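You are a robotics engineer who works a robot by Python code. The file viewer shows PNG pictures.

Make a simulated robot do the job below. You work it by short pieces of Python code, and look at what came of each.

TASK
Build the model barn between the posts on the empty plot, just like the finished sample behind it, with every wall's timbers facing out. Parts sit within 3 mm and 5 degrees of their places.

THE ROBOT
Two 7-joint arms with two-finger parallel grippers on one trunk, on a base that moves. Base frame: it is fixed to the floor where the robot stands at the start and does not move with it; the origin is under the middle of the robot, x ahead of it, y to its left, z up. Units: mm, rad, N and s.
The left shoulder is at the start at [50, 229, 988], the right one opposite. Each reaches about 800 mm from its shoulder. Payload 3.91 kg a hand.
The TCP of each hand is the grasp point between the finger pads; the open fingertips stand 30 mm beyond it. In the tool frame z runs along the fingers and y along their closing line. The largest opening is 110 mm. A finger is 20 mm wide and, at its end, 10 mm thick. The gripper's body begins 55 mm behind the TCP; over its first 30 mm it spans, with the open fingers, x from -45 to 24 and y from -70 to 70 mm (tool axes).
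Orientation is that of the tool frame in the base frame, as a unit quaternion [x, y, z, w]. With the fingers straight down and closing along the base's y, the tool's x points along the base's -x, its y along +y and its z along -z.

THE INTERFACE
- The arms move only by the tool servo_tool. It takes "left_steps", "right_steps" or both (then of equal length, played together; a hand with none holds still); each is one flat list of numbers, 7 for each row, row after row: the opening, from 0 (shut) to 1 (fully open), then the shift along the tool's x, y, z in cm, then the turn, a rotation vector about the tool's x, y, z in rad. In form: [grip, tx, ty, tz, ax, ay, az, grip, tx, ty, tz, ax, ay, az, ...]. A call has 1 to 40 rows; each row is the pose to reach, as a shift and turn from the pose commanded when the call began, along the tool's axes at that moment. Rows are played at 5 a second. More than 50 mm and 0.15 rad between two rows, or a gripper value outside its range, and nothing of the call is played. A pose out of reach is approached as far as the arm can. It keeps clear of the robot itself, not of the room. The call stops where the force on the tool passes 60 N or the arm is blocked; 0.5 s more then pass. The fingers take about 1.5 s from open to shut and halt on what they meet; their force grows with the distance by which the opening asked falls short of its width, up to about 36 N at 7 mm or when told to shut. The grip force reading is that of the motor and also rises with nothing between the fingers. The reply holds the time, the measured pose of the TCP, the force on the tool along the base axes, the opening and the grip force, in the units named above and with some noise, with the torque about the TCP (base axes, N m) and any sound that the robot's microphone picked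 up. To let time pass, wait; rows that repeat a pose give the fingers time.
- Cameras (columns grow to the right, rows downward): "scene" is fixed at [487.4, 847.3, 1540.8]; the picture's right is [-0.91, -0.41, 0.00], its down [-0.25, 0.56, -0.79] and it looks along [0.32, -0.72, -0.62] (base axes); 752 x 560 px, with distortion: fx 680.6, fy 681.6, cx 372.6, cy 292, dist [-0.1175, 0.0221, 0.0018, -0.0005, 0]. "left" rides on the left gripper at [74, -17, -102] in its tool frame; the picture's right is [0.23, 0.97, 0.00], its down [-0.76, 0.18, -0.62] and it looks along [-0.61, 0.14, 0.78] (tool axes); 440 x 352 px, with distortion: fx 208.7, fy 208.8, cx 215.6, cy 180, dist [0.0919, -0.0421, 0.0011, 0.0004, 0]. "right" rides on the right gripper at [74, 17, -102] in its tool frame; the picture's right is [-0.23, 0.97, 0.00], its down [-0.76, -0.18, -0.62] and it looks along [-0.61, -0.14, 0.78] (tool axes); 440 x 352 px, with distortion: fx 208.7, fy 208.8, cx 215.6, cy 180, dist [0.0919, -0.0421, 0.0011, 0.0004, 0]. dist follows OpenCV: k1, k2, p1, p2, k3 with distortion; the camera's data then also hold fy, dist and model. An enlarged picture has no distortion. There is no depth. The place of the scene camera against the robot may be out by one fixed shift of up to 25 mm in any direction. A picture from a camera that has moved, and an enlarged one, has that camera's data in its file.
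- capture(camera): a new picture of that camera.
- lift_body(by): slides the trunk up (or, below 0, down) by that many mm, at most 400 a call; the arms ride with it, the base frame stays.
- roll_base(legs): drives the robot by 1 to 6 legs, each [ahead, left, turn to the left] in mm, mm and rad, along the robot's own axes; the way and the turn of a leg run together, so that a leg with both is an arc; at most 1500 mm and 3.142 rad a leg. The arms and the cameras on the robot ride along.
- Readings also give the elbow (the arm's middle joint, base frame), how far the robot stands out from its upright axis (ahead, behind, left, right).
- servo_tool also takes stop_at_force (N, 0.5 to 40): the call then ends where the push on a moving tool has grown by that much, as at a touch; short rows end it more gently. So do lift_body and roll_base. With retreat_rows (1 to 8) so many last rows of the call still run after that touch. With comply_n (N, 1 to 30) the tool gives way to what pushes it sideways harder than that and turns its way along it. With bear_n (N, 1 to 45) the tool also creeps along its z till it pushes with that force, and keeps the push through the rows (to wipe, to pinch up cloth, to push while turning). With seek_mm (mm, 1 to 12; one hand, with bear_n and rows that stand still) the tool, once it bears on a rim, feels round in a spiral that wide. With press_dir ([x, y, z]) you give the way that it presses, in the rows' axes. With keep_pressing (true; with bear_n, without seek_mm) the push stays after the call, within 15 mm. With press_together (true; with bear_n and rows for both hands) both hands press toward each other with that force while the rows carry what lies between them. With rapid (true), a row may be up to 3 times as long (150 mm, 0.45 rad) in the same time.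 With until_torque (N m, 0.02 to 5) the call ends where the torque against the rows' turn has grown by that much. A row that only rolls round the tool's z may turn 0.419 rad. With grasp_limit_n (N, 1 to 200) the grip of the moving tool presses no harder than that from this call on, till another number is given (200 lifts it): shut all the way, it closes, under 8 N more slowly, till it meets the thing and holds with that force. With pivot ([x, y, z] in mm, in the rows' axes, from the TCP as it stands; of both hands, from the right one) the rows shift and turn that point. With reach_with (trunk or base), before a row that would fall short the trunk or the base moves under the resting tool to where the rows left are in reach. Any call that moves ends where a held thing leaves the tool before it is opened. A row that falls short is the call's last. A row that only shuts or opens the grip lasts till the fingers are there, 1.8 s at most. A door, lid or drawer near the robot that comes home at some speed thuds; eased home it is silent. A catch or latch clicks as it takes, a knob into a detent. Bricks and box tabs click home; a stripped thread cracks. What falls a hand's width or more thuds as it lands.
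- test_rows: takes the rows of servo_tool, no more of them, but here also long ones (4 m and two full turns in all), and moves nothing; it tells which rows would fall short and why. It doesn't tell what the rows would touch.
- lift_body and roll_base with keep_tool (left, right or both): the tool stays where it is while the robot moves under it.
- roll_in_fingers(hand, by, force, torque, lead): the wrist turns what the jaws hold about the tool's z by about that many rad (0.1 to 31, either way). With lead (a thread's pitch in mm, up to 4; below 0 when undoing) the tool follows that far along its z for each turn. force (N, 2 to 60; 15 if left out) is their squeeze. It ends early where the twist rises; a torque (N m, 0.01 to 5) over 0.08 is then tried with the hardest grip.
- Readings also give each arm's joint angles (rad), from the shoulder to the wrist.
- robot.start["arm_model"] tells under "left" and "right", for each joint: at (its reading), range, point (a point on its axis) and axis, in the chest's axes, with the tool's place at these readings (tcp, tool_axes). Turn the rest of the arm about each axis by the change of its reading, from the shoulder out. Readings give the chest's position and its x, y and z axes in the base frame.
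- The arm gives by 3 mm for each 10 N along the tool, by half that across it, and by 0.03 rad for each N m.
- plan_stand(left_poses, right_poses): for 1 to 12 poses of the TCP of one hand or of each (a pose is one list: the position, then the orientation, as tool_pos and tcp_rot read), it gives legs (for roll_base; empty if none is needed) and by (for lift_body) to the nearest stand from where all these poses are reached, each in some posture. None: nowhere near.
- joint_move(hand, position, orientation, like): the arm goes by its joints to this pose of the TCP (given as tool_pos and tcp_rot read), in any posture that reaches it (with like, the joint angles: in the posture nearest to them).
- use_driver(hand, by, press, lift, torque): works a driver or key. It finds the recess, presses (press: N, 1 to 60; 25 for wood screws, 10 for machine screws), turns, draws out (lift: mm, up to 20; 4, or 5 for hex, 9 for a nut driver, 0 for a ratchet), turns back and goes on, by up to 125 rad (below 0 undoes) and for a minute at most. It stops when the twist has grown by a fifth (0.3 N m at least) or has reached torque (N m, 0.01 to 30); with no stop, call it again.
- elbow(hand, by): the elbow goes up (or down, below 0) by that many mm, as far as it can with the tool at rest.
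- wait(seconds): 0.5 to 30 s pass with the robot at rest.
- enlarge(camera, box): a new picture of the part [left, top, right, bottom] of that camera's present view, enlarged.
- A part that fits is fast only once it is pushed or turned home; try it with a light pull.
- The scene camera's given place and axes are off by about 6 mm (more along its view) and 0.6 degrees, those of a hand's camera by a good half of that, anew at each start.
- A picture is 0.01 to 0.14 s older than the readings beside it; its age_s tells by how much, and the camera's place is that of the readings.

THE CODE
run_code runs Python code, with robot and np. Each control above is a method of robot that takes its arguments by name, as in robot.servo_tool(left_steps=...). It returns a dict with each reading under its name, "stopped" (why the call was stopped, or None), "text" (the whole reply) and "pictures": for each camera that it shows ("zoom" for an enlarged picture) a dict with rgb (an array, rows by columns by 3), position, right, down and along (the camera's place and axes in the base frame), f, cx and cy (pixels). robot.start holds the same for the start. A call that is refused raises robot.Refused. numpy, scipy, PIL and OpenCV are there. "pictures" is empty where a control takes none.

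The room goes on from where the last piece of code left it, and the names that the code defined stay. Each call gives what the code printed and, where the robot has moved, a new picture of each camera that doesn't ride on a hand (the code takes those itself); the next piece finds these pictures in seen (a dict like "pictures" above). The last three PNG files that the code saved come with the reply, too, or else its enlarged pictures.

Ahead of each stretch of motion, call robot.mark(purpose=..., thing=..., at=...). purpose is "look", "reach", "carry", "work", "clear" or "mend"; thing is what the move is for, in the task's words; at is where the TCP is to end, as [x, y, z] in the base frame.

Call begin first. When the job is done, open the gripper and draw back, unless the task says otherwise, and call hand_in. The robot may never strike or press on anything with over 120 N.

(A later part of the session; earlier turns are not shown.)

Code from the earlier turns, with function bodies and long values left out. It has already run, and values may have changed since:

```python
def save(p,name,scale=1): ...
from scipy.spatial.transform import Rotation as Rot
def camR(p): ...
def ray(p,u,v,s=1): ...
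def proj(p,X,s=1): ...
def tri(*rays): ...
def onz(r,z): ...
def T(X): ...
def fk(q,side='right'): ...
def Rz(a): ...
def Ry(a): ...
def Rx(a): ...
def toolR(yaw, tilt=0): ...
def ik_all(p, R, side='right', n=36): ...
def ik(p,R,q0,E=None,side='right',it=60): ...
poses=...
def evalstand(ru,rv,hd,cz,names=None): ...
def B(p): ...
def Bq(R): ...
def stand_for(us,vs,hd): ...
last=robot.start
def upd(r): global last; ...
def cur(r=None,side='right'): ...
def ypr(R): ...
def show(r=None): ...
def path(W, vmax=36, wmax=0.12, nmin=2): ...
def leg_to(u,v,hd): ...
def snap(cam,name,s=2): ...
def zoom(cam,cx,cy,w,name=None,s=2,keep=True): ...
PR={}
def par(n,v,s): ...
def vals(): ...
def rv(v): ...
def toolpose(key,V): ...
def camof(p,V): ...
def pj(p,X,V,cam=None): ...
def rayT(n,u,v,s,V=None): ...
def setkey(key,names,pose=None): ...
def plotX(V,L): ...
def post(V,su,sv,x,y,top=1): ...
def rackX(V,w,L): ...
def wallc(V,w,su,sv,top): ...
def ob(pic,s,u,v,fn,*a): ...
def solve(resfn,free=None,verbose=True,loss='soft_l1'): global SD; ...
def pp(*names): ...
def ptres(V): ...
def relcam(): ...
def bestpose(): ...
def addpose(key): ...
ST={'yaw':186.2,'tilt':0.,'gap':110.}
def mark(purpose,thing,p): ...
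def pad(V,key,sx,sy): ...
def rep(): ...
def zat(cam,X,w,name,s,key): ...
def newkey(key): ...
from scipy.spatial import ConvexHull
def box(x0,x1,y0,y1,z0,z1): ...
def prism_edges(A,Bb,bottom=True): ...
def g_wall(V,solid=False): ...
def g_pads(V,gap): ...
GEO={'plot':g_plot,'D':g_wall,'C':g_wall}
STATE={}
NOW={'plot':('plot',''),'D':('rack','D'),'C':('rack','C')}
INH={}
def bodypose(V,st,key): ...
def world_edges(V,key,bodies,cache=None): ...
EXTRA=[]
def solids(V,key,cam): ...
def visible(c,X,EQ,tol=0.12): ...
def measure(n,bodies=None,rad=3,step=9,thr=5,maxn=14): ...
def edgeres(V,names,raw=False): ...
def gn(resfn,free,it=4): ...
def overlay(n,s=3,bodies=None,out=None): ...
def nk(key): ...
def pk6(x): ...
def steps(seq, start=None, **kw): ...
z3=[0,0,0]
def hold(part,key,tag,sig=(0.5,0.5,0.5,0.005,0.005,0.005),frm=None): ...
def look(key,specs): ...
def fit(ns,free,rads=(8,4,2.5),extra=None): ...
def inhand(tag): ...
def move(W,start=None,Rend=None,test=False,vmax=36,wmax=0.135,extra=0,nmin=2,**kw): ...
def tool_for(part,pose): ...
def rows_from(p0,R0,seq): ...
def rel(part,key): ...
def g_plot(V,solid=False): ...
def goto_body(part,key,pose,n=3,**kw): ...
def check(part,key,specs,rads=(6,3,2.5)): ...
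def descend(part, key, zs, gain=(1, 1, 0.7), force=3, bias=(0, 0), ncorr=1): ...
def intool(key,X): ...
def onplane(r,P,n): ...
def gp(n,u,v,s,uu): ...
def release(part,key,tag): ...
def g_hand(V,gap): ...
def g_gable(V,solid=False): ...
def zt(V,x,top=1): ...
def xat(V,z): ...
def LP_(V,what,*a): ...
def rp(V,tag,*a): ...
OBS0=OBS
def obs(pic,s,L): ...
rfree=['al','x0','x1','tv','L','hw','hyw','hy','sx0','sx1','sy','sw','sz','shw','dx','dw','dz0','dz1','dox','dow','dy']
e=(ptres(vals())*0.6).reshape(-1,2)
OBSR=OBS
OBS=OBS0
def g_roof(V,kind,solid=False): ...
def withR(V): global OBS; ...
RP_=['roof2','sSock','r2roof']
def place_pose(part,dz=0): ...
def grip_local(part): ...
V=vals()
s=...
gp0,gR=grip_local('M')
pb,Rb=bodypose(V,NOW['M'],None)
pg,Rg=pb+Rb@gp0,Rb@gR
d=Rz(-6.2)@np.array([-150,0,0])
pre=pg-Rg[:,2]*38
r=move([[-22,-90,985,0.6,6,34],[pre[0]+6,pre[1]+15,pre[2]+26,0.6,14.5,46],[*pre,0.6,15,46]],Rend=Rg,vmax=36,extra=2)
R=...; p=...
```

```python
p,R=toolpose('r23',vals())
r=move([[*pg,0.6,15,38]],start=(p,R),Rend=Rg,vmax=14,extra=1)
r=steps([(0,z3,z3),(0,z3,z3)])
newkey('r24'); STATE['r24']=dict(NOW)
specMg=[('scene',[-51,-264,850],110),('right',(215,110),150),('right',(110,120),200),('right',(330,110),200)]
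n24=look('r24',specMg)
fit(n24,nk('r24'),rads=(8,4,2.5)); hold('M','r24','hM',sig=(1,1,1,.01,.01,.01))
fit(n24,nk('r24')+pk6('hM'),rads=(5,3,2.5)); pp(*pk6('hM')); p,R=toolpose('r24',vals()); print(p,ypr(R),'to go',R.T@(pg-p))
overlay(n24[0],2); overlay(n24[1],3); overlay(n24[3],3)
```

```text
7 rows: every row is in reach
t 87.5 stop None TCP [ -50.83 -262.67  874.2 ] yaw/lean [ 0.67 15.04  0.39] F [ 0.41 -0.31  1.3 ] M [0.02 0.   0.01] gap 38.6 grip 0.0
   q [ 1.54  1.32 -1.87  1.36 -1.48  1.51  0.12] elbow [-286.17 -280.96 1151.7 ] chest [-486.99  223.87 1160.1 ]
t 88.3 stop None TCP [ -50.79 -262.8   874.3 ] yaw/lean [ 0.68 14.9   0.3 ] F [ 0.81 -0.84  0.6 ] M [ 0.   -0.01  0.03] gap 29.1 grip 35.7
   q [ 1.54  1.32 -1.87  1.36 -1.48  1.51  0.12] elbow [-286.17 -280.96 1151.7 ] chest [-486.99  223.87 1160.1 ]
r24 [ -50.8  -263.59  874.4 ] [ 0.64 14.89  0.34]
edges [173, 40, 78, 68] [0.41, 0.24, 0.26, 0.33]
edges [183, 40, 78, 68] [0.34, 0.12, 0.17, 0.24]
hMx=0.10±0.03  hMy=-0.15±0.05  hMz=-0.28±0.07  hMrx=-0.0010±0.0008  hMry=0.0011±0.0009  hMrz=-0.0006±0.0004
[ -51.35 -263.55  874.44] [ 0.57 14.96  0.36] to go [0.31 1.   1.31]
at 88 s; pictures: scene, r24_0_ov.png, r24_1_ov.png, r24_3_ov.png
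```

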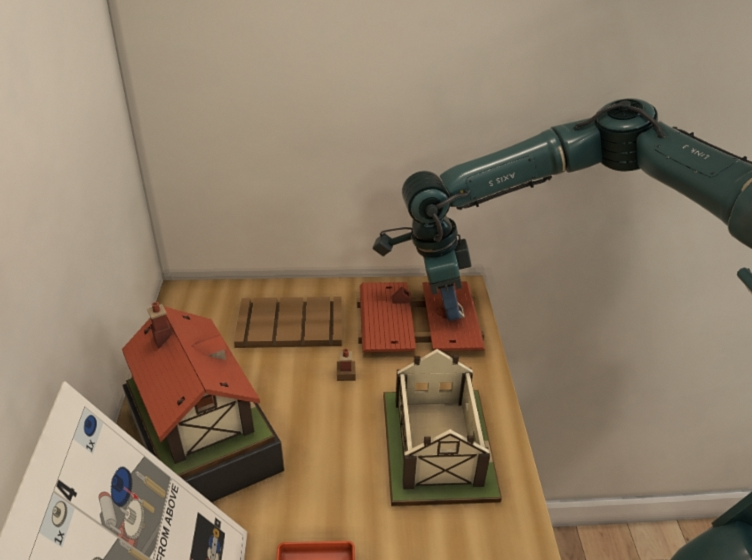

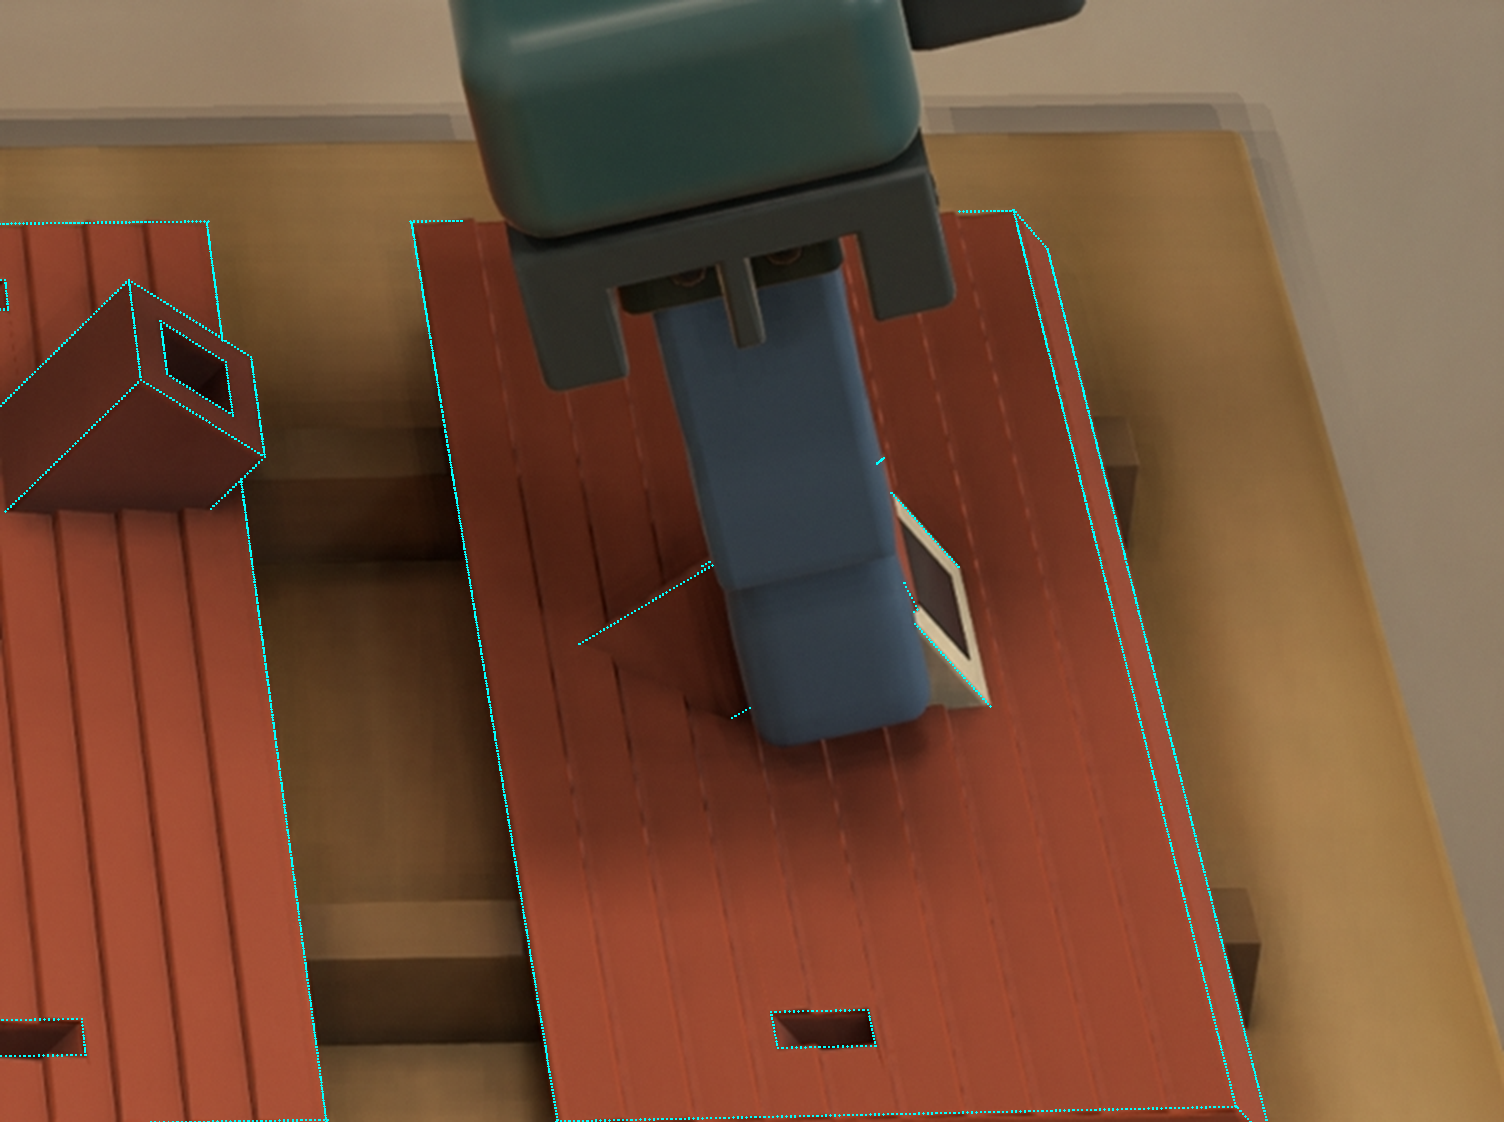

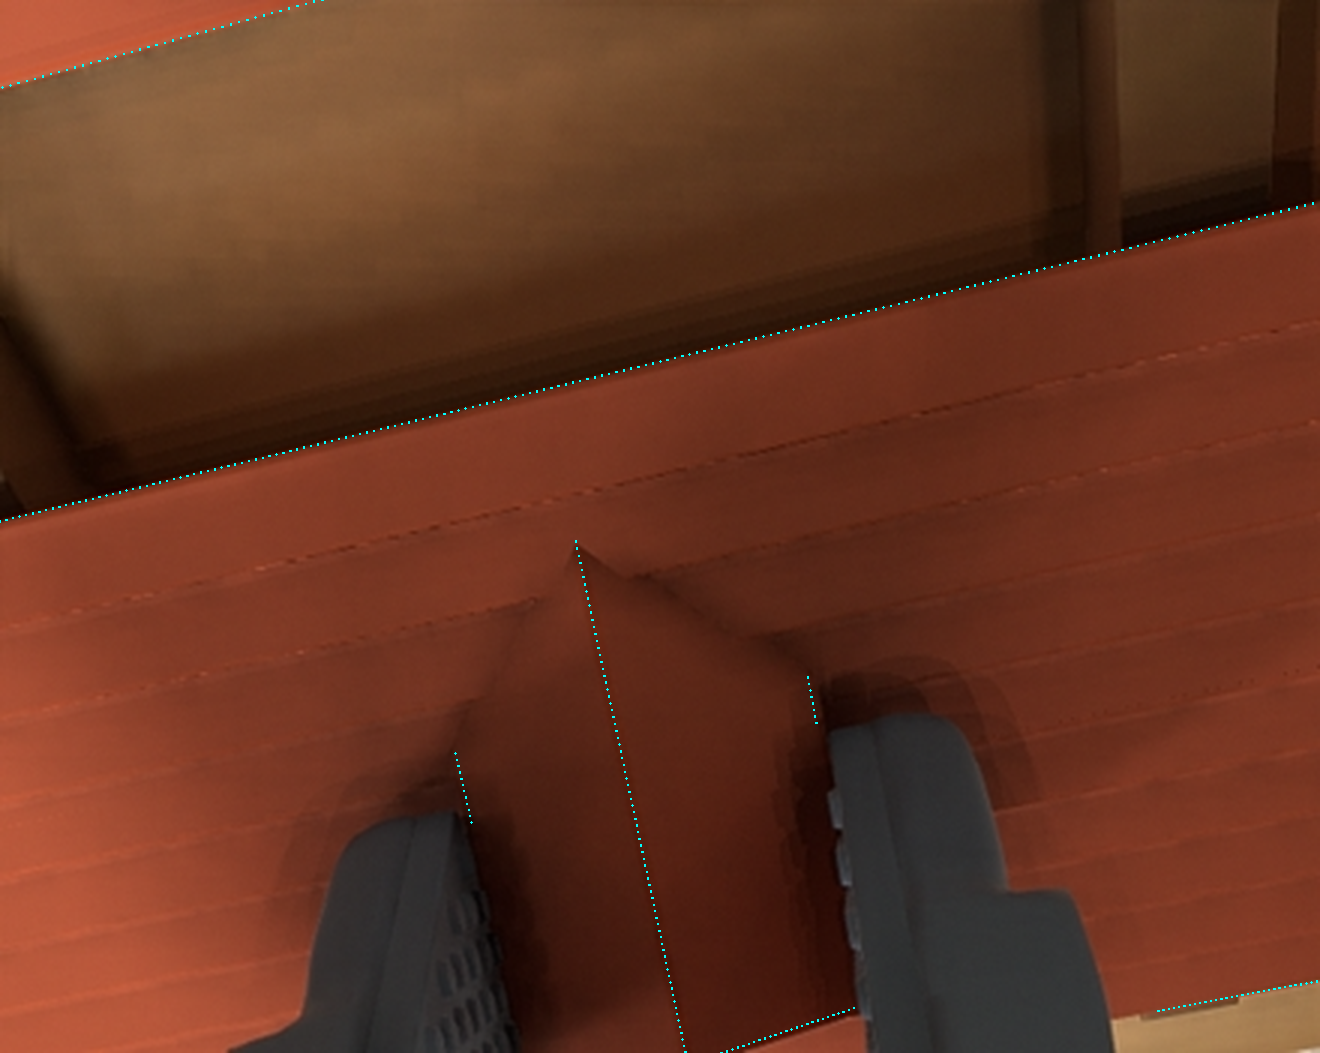

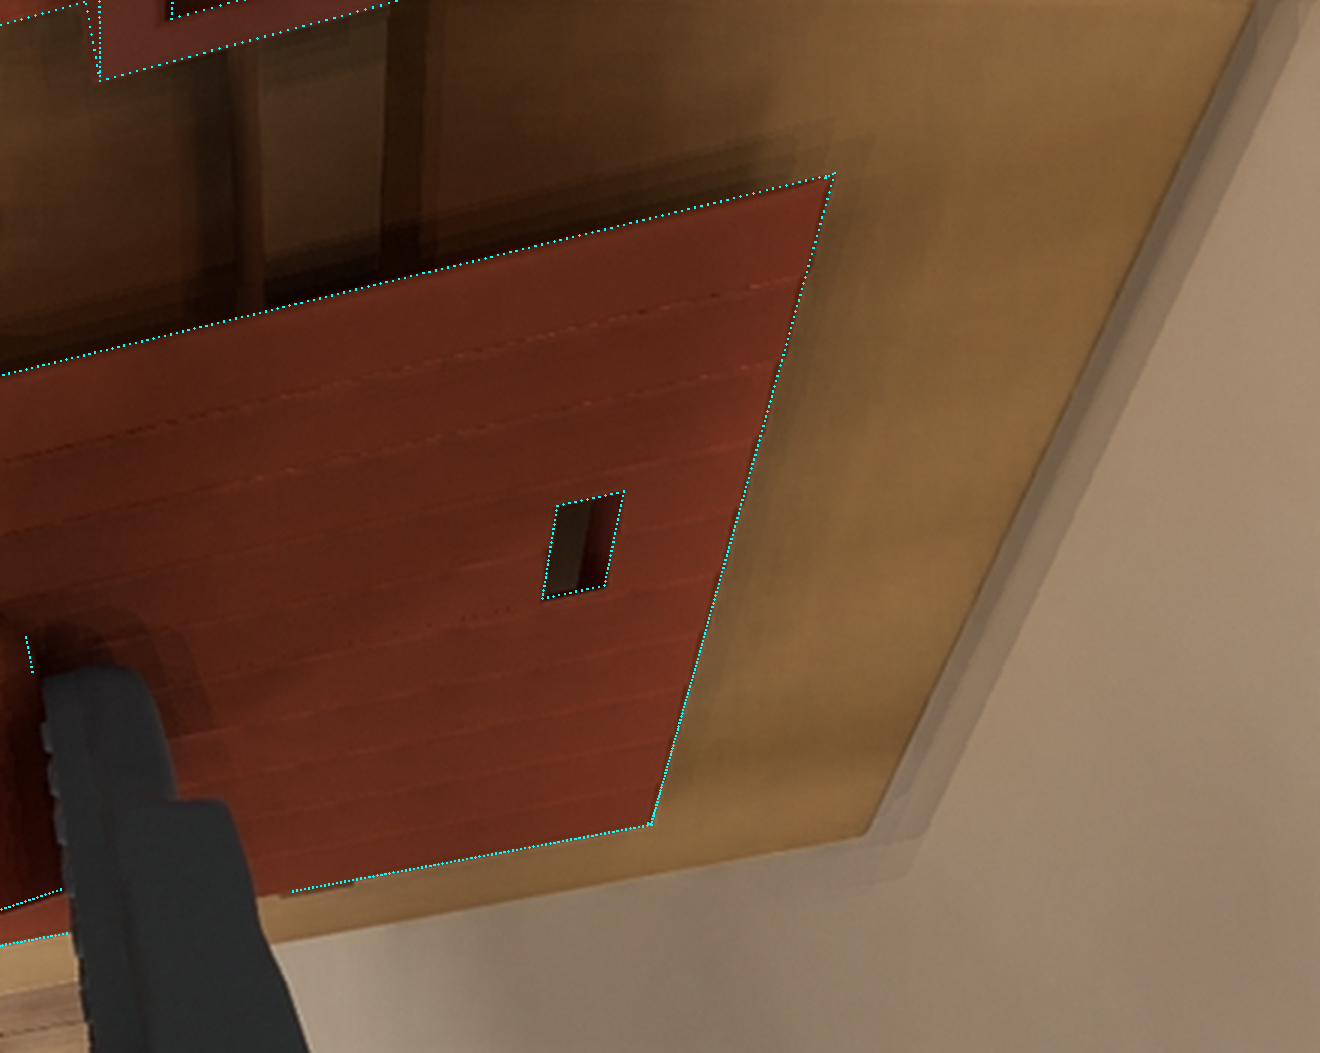

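```python
def surf(S,step=2.0):
    P=[]
    for s in S:
        for t in ConvexHull(s).simplices:
            a,b,c=s[t]; n=int(max(np.linalg.norm(b-a),np.linalg.norm(c-a))/step)+1
            i,j=np.meshgrid(np.arange(n+1),np.arange(n+1)); m=i+j<=n
            P.append(a+(i[m,None]*(b-a)+j[m,None]*(c-a))/n)
    return np.concatenate(P)
def clearance(W,start,part=None,vmax=36,skip=()):
    V=vals(); X=path([[*start[0],ST['yaw'],ST['tilt'],ST['gap']]]+[list(w) for w in W],vmax,0.135)
    O=[]
    for b,st in NOW.items():
        if st[0]!='held' and b not in skip:
            p,R=bodypose(V,st,None); O+=[s@R.T+p for s in GEO[b](V,True)]
    P=surf(O+EXTRA,3); out=[]
    for x in X:
        R=toolR(x[3],x[4]); S=g_hand(V,max(x[5],last['right_finger_gap']) if part else x[5])+[box(60,105,0,40,-135,-88)]
        if part: ip,iR=inhand(NOW[part][1]); S+=[s@iR.T+ip for s in GEO[part](V,True)]
        Q=(P-x[:3])@R; Q=Q[np.linalg.norm(Q,axis=1)<220]
        out.append(min([(Q@e[:,:3].T+e[:,3]).max(1).min() for e in (ConvexHull(s).equations for s in S)]) if len(Q) else 99)
    print('clearance per row',np.round(out)); return np.array(out)
pt,Rt=tool_for('M',place_pose('M',20)); print(pt,ypr(Rt)); p,R=toolpose('r24',vals())
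W=[[p[0]-1,p[1]+1,912,0.6,11,0],[-58,-218,975,0.6,-13,0],[-58,-110,987,0.6,-22.5,0],[pt[0],pt[1]-12,978,0.6,-23,0],[*pt,0.6,-23,0]]
c=clearance(W,(p,R),'M',vmax=28)
assert c[2:].min()>4
mark('carry','front roof panel with the dormer',tool_for('M',place_pose('M',0))[0])
r=move(W,start=(p,R),Rend=Rt,vmax=28,wmax=0.1,extra=2)
def rel(part,key):
    V=vals(); p,R=bodypose(V,STATE[key][part],key); pp_,Rp=place_pose(part); Q=Rz(V['pyaw']).T
    d=Q@(p-pp_); w=np.degrees(Q@Rot.from_matrix(R@Rp.T).as_rotvec())
    if part in 'SM': Ls=[[26,s*70,-20.3] for s in (1,-1)]
    elif part=='K': Ls=[[0,0,-10],[0,0,20]]
    else: Ls=[[0,s*(V['wl'] if part in 'CD' else V['gl']),0] for s in (1,-1)]
    ends=[Q@(p+R@l-pp_-Rp@l) for l in Ls]
    print(part,'offset',d,'turn deg',w,'ends',ends[0],ends[1]); return np.mean(ends,0),w
if r:
    specM=[('scene',[-15,66,915],120),('scene',[-15,-70,930],110),('right',(215,80),180),('right',(100,120),170),('right',(340,90),170)]
    n25=check('M','r25',specM,rads=(10,5,2.5)); fit(n25,nk('r25')+pk6('hM')+pk6('fA')+pk6('fB'),rads=(3,2.5)); rel('M','r25'); rel('A','r25'); rel('B','r25'); pp(*pk6('hM'))
    overlay(n25[0],2); overlay(n25[3],3); overlay(n25[4],3)
```

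```text
[-57.09  -4.6  965.64] [  0.58 -23.22  -0.07]
clearance per row [14. 19. 37. 49. 45. 39. 25. 23. 23. 23. 22. 20. 16.  9.  5.]
18 rows: every row is in reach
t 92.0 stop None TCP [-54.2   -7.02 962.8 ] yaw/lean [  0.85 -22.96  -0.07] F [-0.46  0.89 -0.5 ] M [-0.07  0.04 -0.02] gap 29.1 grip 36.0
   q [ 1.68  1.25 -1.79  2.3  -2.    1.32  1.22] elbow [-266.55 -274.28 1169.4 ] chest [-485.57  224.96 1162.7 ]
r25 [-54.99  -6.71 962.83] [  0.81 -22.91  -0.03]
edges [385, 264, 130, 143, 107] [0.31, 0.3, 0.27, 0.31, 0.26]
M offset [ 1.97 -1.5  16.81] turn deg [-0.21  0.38  0.11] ends [ 1.97 -1.63 17.24] [ 1.7  -1.63 16.74]
tool [-55.    -6.12 962.78] [  0.78 -22.84   0.08]
edges [398, 336, 156, 144, 134] [0.24, 0.23, 0.15, 0.15, 0.17]
M offset [ 1.98 -1.5  16.89] turn deg [-0.26  0.49  0.09] ends [ 1.92 -1.63 17.43] [ 1.7  -1.63 16.8 ]
A offset [ 0.29 -0.07  0.11] turn deg [-0.14 -0.09 -0.12] ends [ 0.29 -0.15  0.18] [0.29 0.02 0.04]
B offset [-0.39  0.3   0.43] turn deg [0.12 0.01 0.  ] ends [-0.39  0.3   0.44] [-0.39  0.3   0.43]
hMx=0.11±0.02  hMy=-0.31±0.04  hMz=-0.23±0.05  hMrx=-0.0037±0.0005  hMry=-0.0006±0.0007  hMrz=-0.0011±0.0003
at 92 s; pictures: scene, r25_0_ov.png, r25_3_ov.png, r25_4_ov.png
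```

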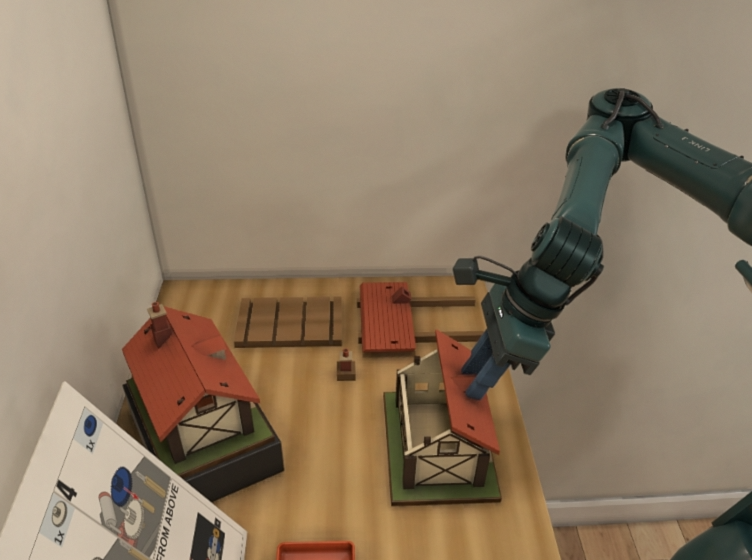

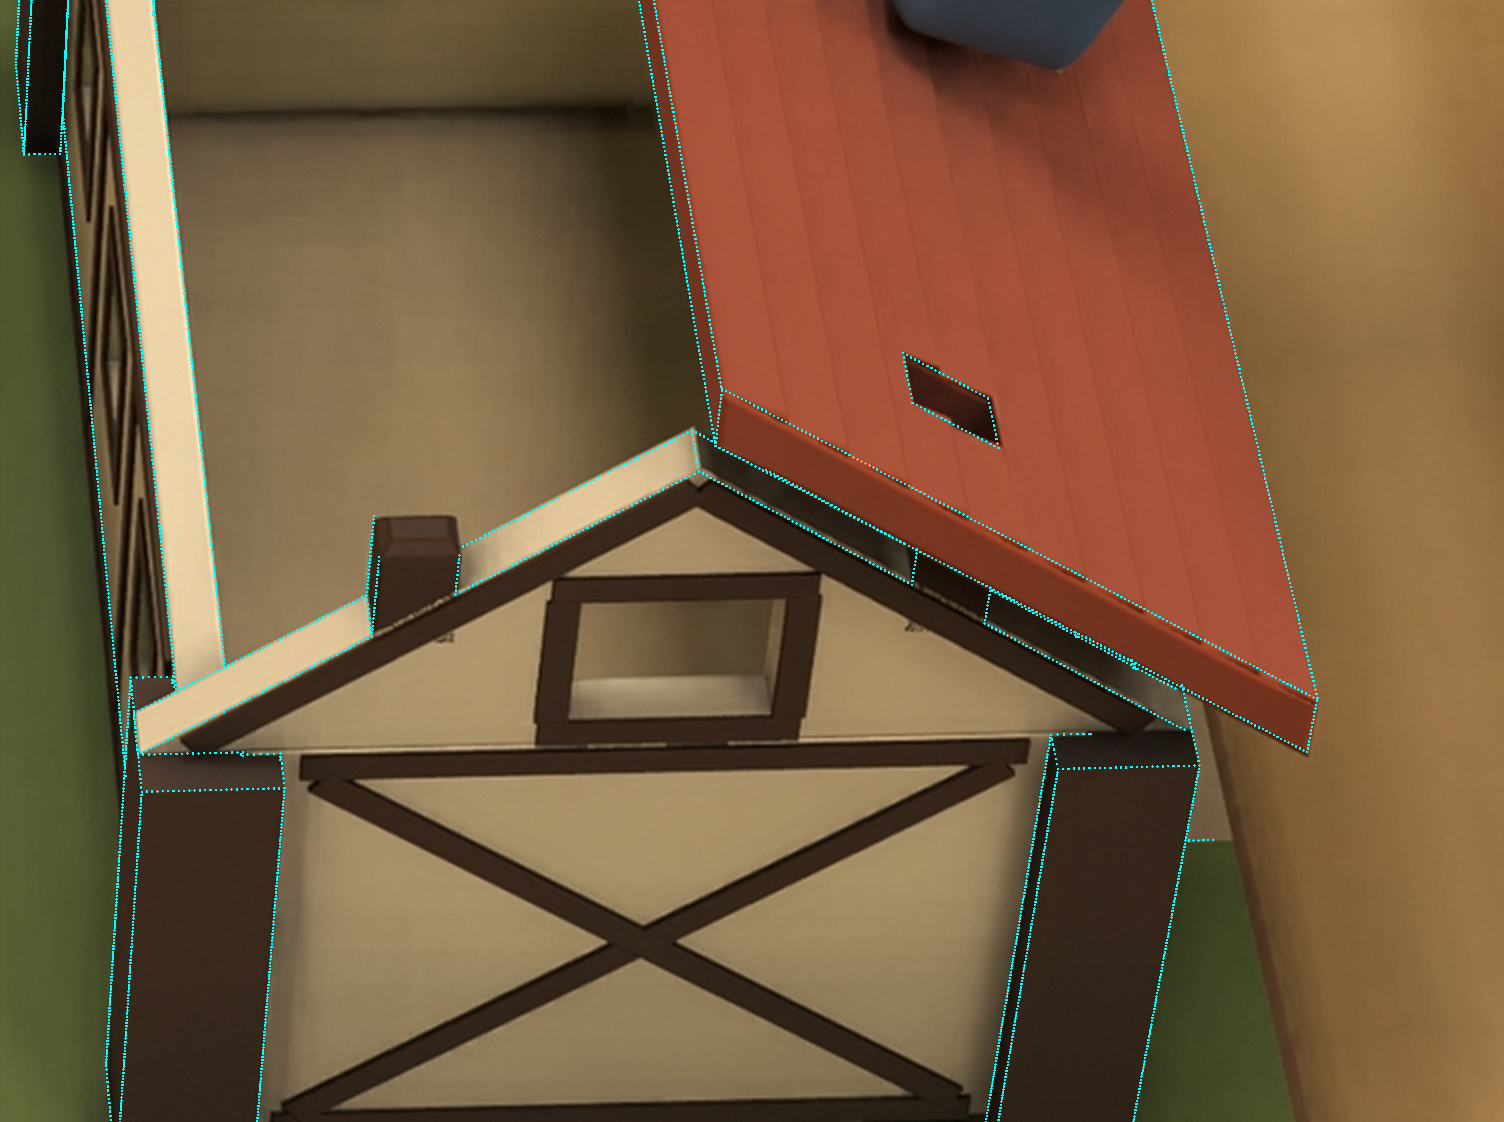

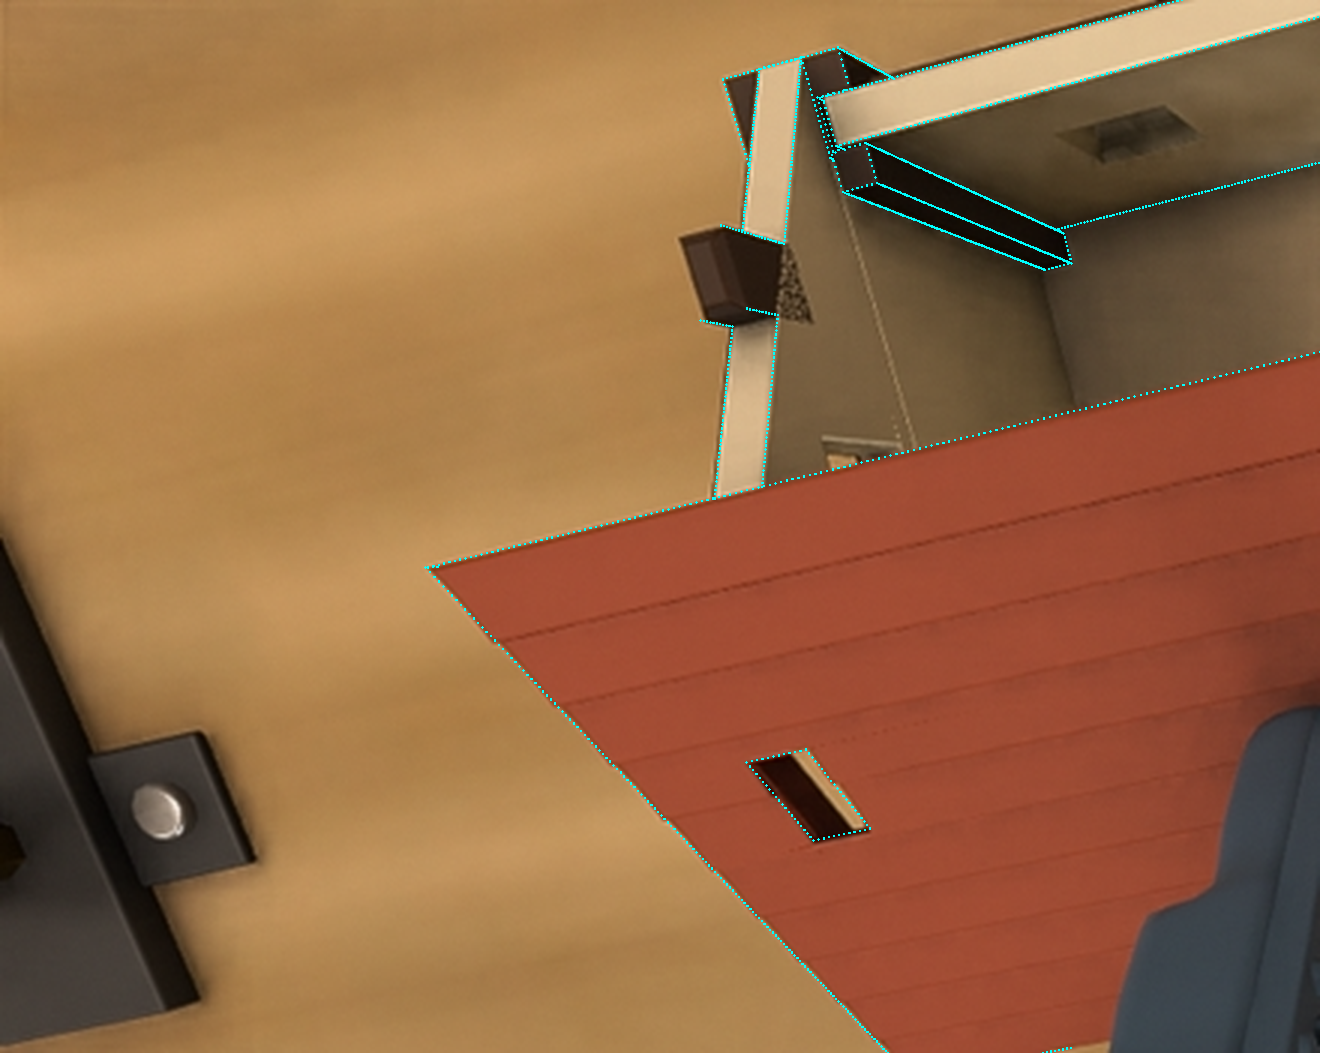

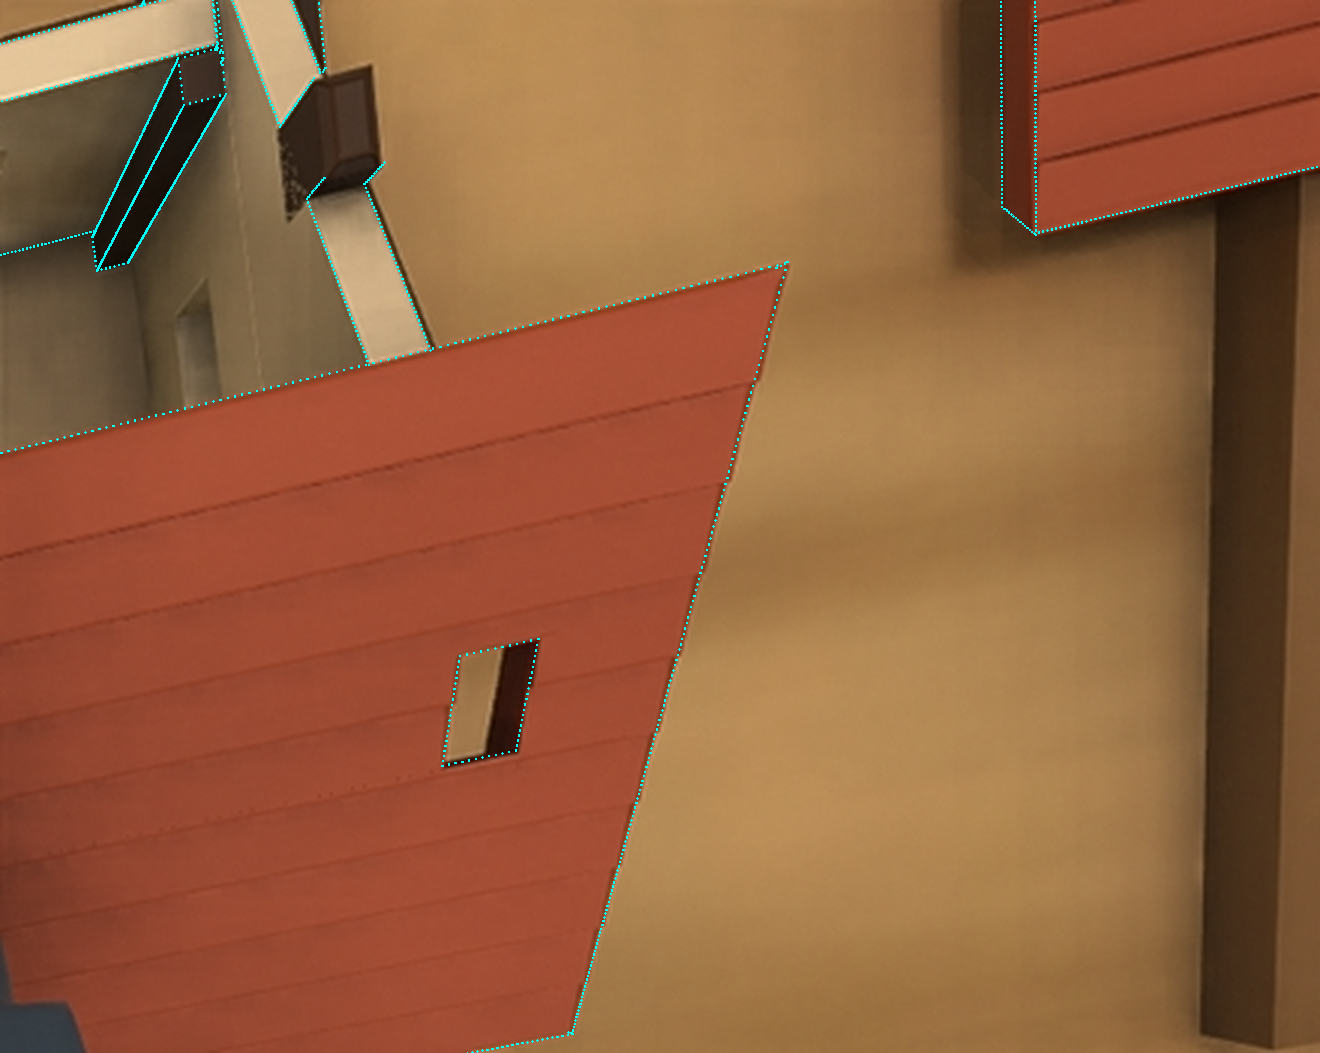

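```python
place_pose0=place_pose
def roof_target(part,dz):
    p,R=place_pose0(part,dz); return p+Rz(vals()['pyaw'])@[-0.05,0.12,0],Rz(-0.2)@R
goto_body('M','r25',roof_target('M',14.6),n=3)
n26=check('M','r26',specM)
```

```text
delta [-2.18  1.77 -2.71] [ 0.26 -0.48 -0.29]
t 93.0 stop None TCP [-57.66  -5.22 960.4 ] yaw/lean [  0.02 -23.28  -0.32] F [-1.21  0.7  -0.5 ] M [-0.04  0.03  0.04] gap 29.1 grip 35.4
   q [ 1.67  1.25 -1.79  2.32 -2.02  1.31  1.24] elbow [-266.58 -271.37 1168.  ] chest [-485.43  225.   1162.7 ]
r26 [-57.91  -4.52 960.81] [  0.05 -23.34  -0.33]
edges [383, 337, 152, 143, 119] [0.25, 0.24, 0.14, 0.15, 0.17]
M offset [-0.95  0.24 15.14] turn deg [ 0.22 -0.06 -0.42] ends [-1.43  0.51 14.84] [-0.41  0.5  15.38]
tool [-58.11  -4.31 960.68] [  0.04 -23.38  -0.26]
at 93 s; pictures: scene, 256_zoom.png, 257_zoom.png, 258_zoom.png
```

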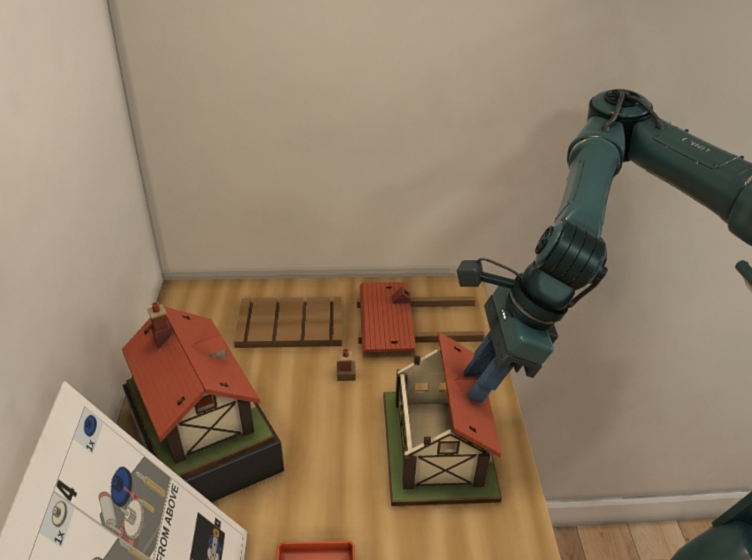

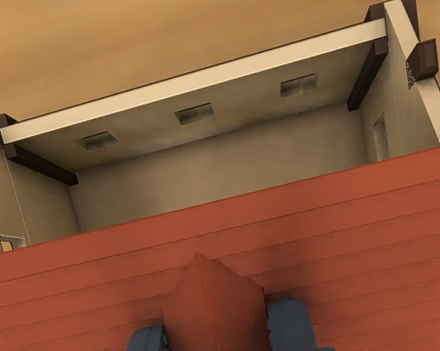

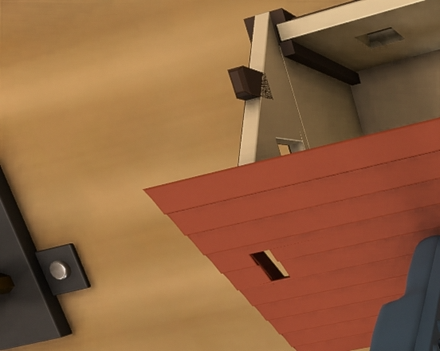

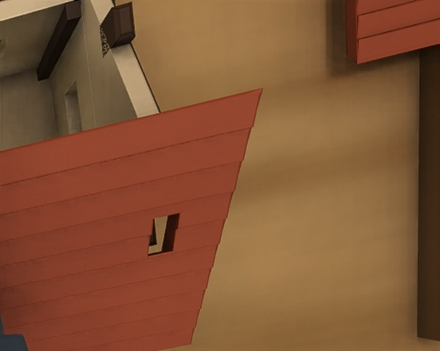

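```python
def lower(part,key,zs,dxy,w,force=4,ncorr=1):
    V=vals(); pb,Rb=bodypose(V,STATE[key][part],key); z0=pb[2]-place_pose0(part)[0][2]
    seq=[(0,[dxy[0]*min(1,(i+1)/ncorr),dxy[1]*min(1,(i+1)/ncorr),z-z0],np.array(w)*min(1,(i+1)/ncorr)) for i,z in enumerate(zs)]
    return steps(seq,start=toolpose(key,V),stop_at_force=force)
r=lower('M','r26',[14.2,13.2,12.2,11.2,10.2,9.2,8.2,7.2,6.2,5,3.5,2.2,1.1,0.2,-0.7,-1.5,-2.2],(0.75,-0.2),(-0.1,0,0.08))
n27=check('M','r27',specM); overlay(n27[0],2); overlay(n27[4],2);overlay(n27[3],2)
```

```text
t 97.0 stop stopped in row 17 (right hand): the force on the tool changed by as much as was asked; the commanded pose now lies on the row's line, as far along as the tool got TCP [-56.99  -5.21 946.2 ] yaw/lean [  0.17 -23.36  -0.21] F [0.45 0.   0.1 ] M [-0.08  0.05 -0.01] gap 29.1 grip 35.9
   q [ 1.64  1.25 -1.8   2.31 -2.06  1.28  1.26] elbow [-264.6  -272.78 1165.5 ] chest [-485.66  225.   1162.7 ]
   ! stopped in row 17 (right hand): the force on the tool changed by as much as was asked; the commanded pose now lies on the row's line, as far along as the tool got
r27 [-57.26  -4.84 946.72] [  0.13 -23.39  -0.16]
edges [333, 328, 130, 132, 110] [0.25, 0.35, 0.16, 0.22, 0.23]
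M offset [-0.47 -0.01  0.68] turn deg [ 0.06 -0.   -0.38] ends [-0.94  0.19  0.61] [-0.    0.19  0.75]
tool [-57.61  -4.53 946.27] [  0.14 -23.33  -0.13]
at 97 s; pictures: scene, r27_0_ov.png, r27_4_ov.png, r27_3_ov.png
```

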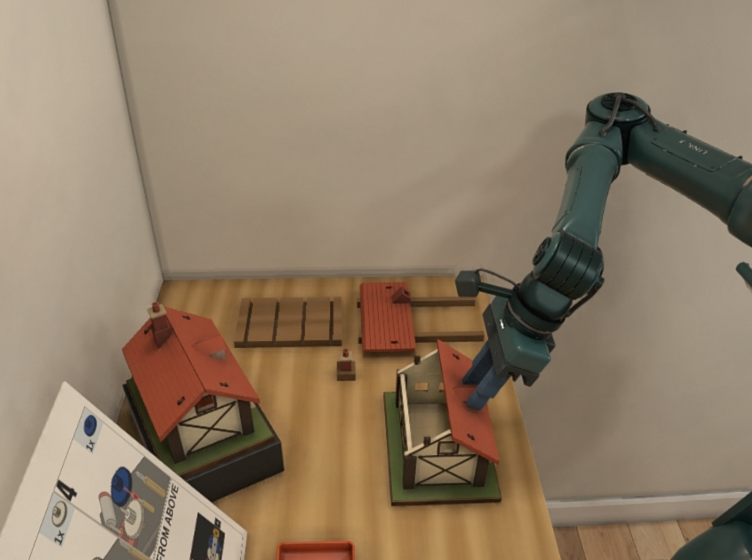

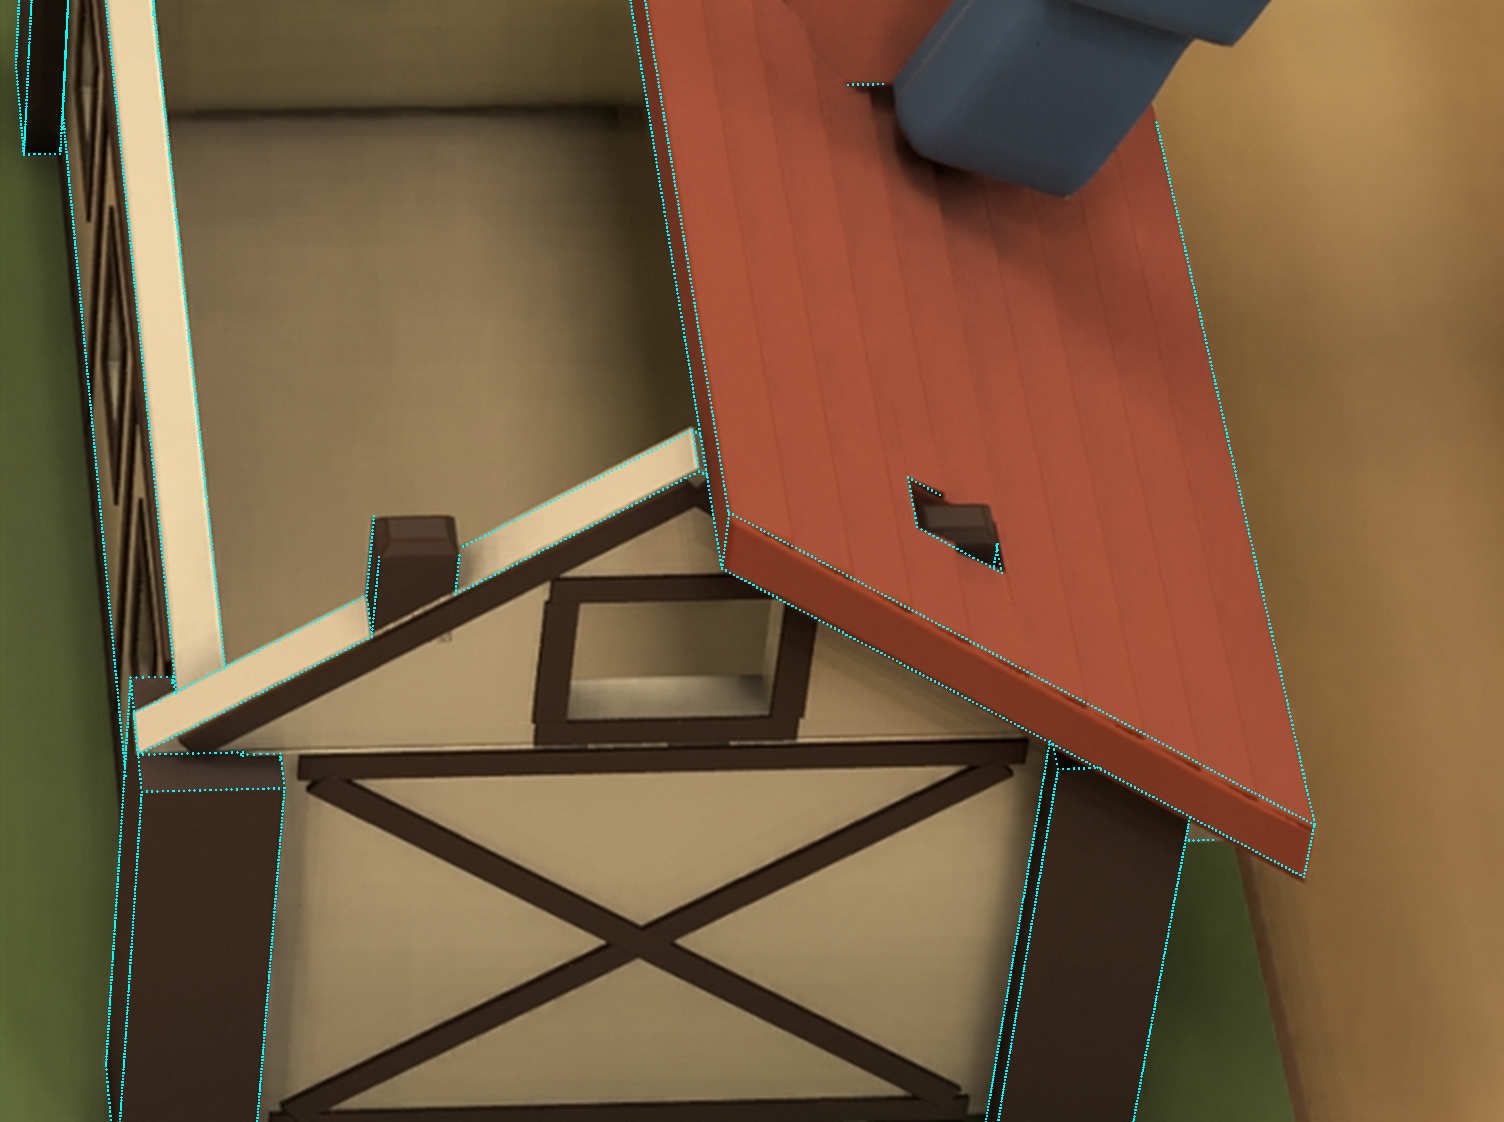

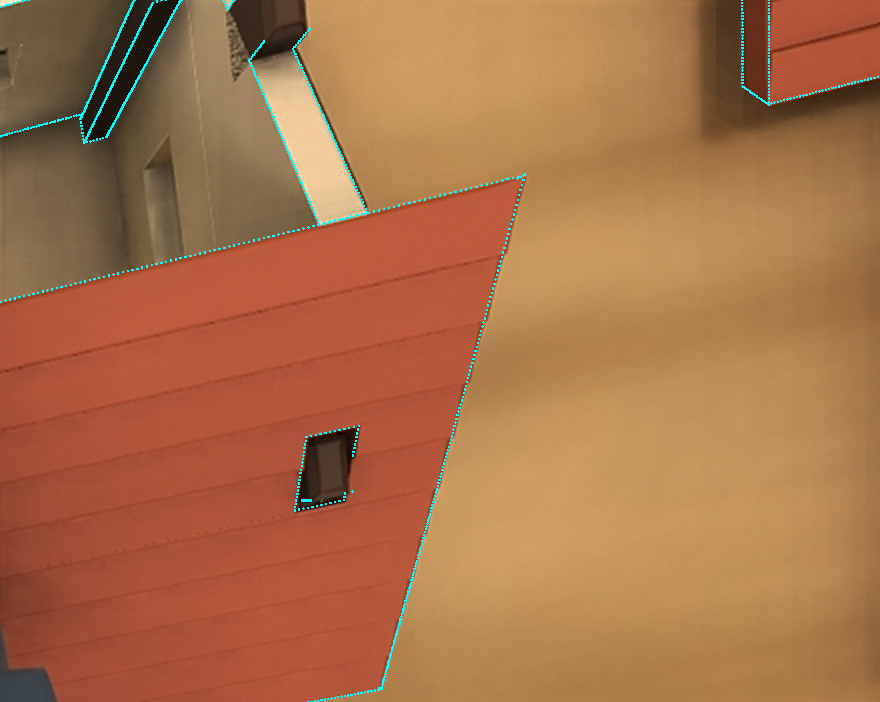

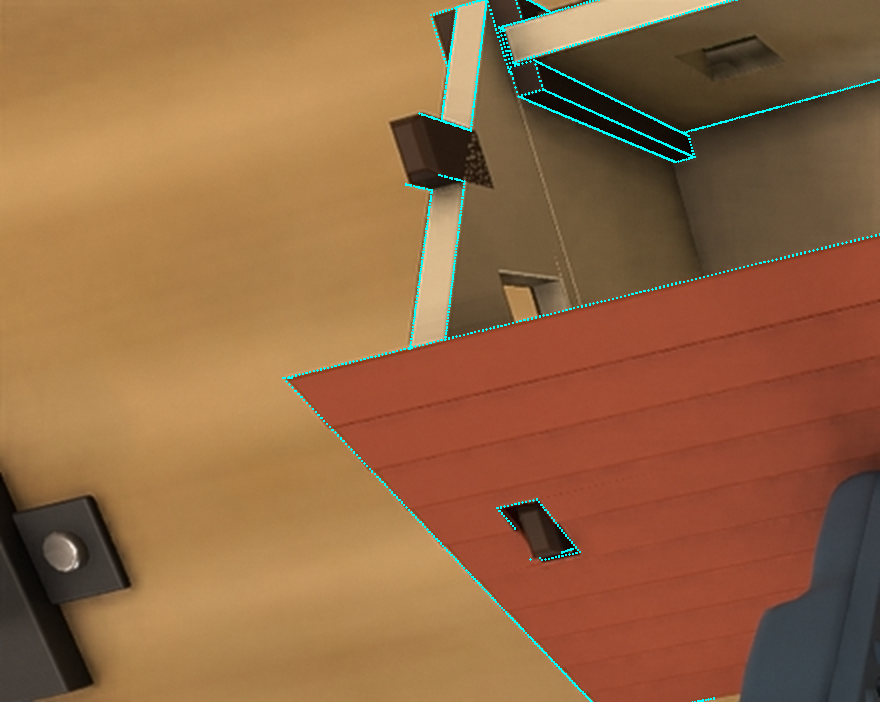

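```python
def grip_local(part):
    V=vals(); lean=np.radians(23 if part=='M' else 20)
    up=np.array([np.sin(lean),0,np.cos(lean)]); ex=np.array([np.cos(lean),0,-np.sin(lean)])
    xc,y=(26.5,V['dy']) if part=='M' else (3.0,V['sy'])
    corner=np.array([xc,y,zt(V,xc)+2.6]); tcp=corner+10*ex+30.5*up
    tx=ex if part=='S' else -ex; tz=-up
    return tcp,np.c_[tx,np.cross(tz,tx),tz]
p,R=toolpose('r27',vals()); V=vals()
mark('clear','front roof panel with the dormer',p-R[:,2]*35)
r=steps([(43,z3,z3)]); release('M','r27','fM')
gp0,gR=grip_local('S'); pb,Rb=bodypose(V,NOW['S'],None); pg,Rg=pb+Rb@gp0,Rb@gR; tl=ypr(Rg)[1]; print(pg,ypr(Rg))
pre=pg-Rg[:,2]*16; a=p-R[:,2]*30
W=[[*a,0.3,-23,43],[-55,-70,1000,0.5,-22,42],[-15,-240,975,0.55,-19,38],[*(pg-Rg[:,2]*48),0.55,tl,36],[*pre,0.55,tl,36]]
c=clearance(W,(p,R)); assert c[1:].min()>2
mark('reach','back roof panel with the chimney socket',pg)
r=move(W,start=(p,R),Rend=Rg,vmax=34,extra=2)
if r:
    newkey('r28'); STATE['r28']=dict(NOW)
    specSg=[('scene',[40,-275,850],110),('right',(215,110),150),('right',(100,130),200),('right',(330,110),200)]
    n28=look('r28',specSg)
    fit(n28,nk('r28'),rads=(8,4,2.5)); p,R=toolpose('r28',vals()); print(p,ypr(R),'to go',R.T@(pg-p))
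    overlay(n28[0],2); overlay(n28[1],2); overlay(n28[2],2)
```

```text
t 97.5 stop None TCP [-56.95  -5.12 946.2 ] yaw/lean [  0.17 -23.36  -0.21] F [ 0.58  0.27 -0.2 ] M [ 0.01 -0.02 -0.01] gap 42.7 grip 0.2
   q [ 1.64  1.25 -1.8   2.31 -2.06  1.28  1.26] elbow [-264.6  -272.78 1165.5 ] chest [-485.57  224.96 1162.7 ]
[   9.64 -300.18  872.79] [  0.56 -18.11  -0.21]
clearance per row [ 6. 15. 28. 32. 41. 35. 41. 70. 94. 81. 60. 30.  9.  8.]
17 rows: every row is in reach
t 101.0 stop None TCP [   6.16 -300.7   889.3 ] yaw/lean [  0.83 -18.34  -0.27] F [ 0.36  0.05 -0.3 ] M [ 0.03 -0.03 -0.01] gap 36.7 grip 0.1
   q [ 1.46  1.51 -1.75  1.48 -1.57  0.96  0.06] elbow [-342.95 -300.66 1154.3 ] chest [-485.66  225.   1162.7 ]
r28 [   5.9  -300.43  889.53] [  0.81 -18.38  -0.24]
edges [122, 120, 71, 37] [0.54, 0.45, 0.5, 0.32]
[   4.91 -300.37  889.17] [  0.78 -18.38  -0.36] to go [-0.67 -0.09 17.04]
at 101 s; pictures: scene, r28_0_ov.png, r28_1_ov.png, r28_2_ov.png
```

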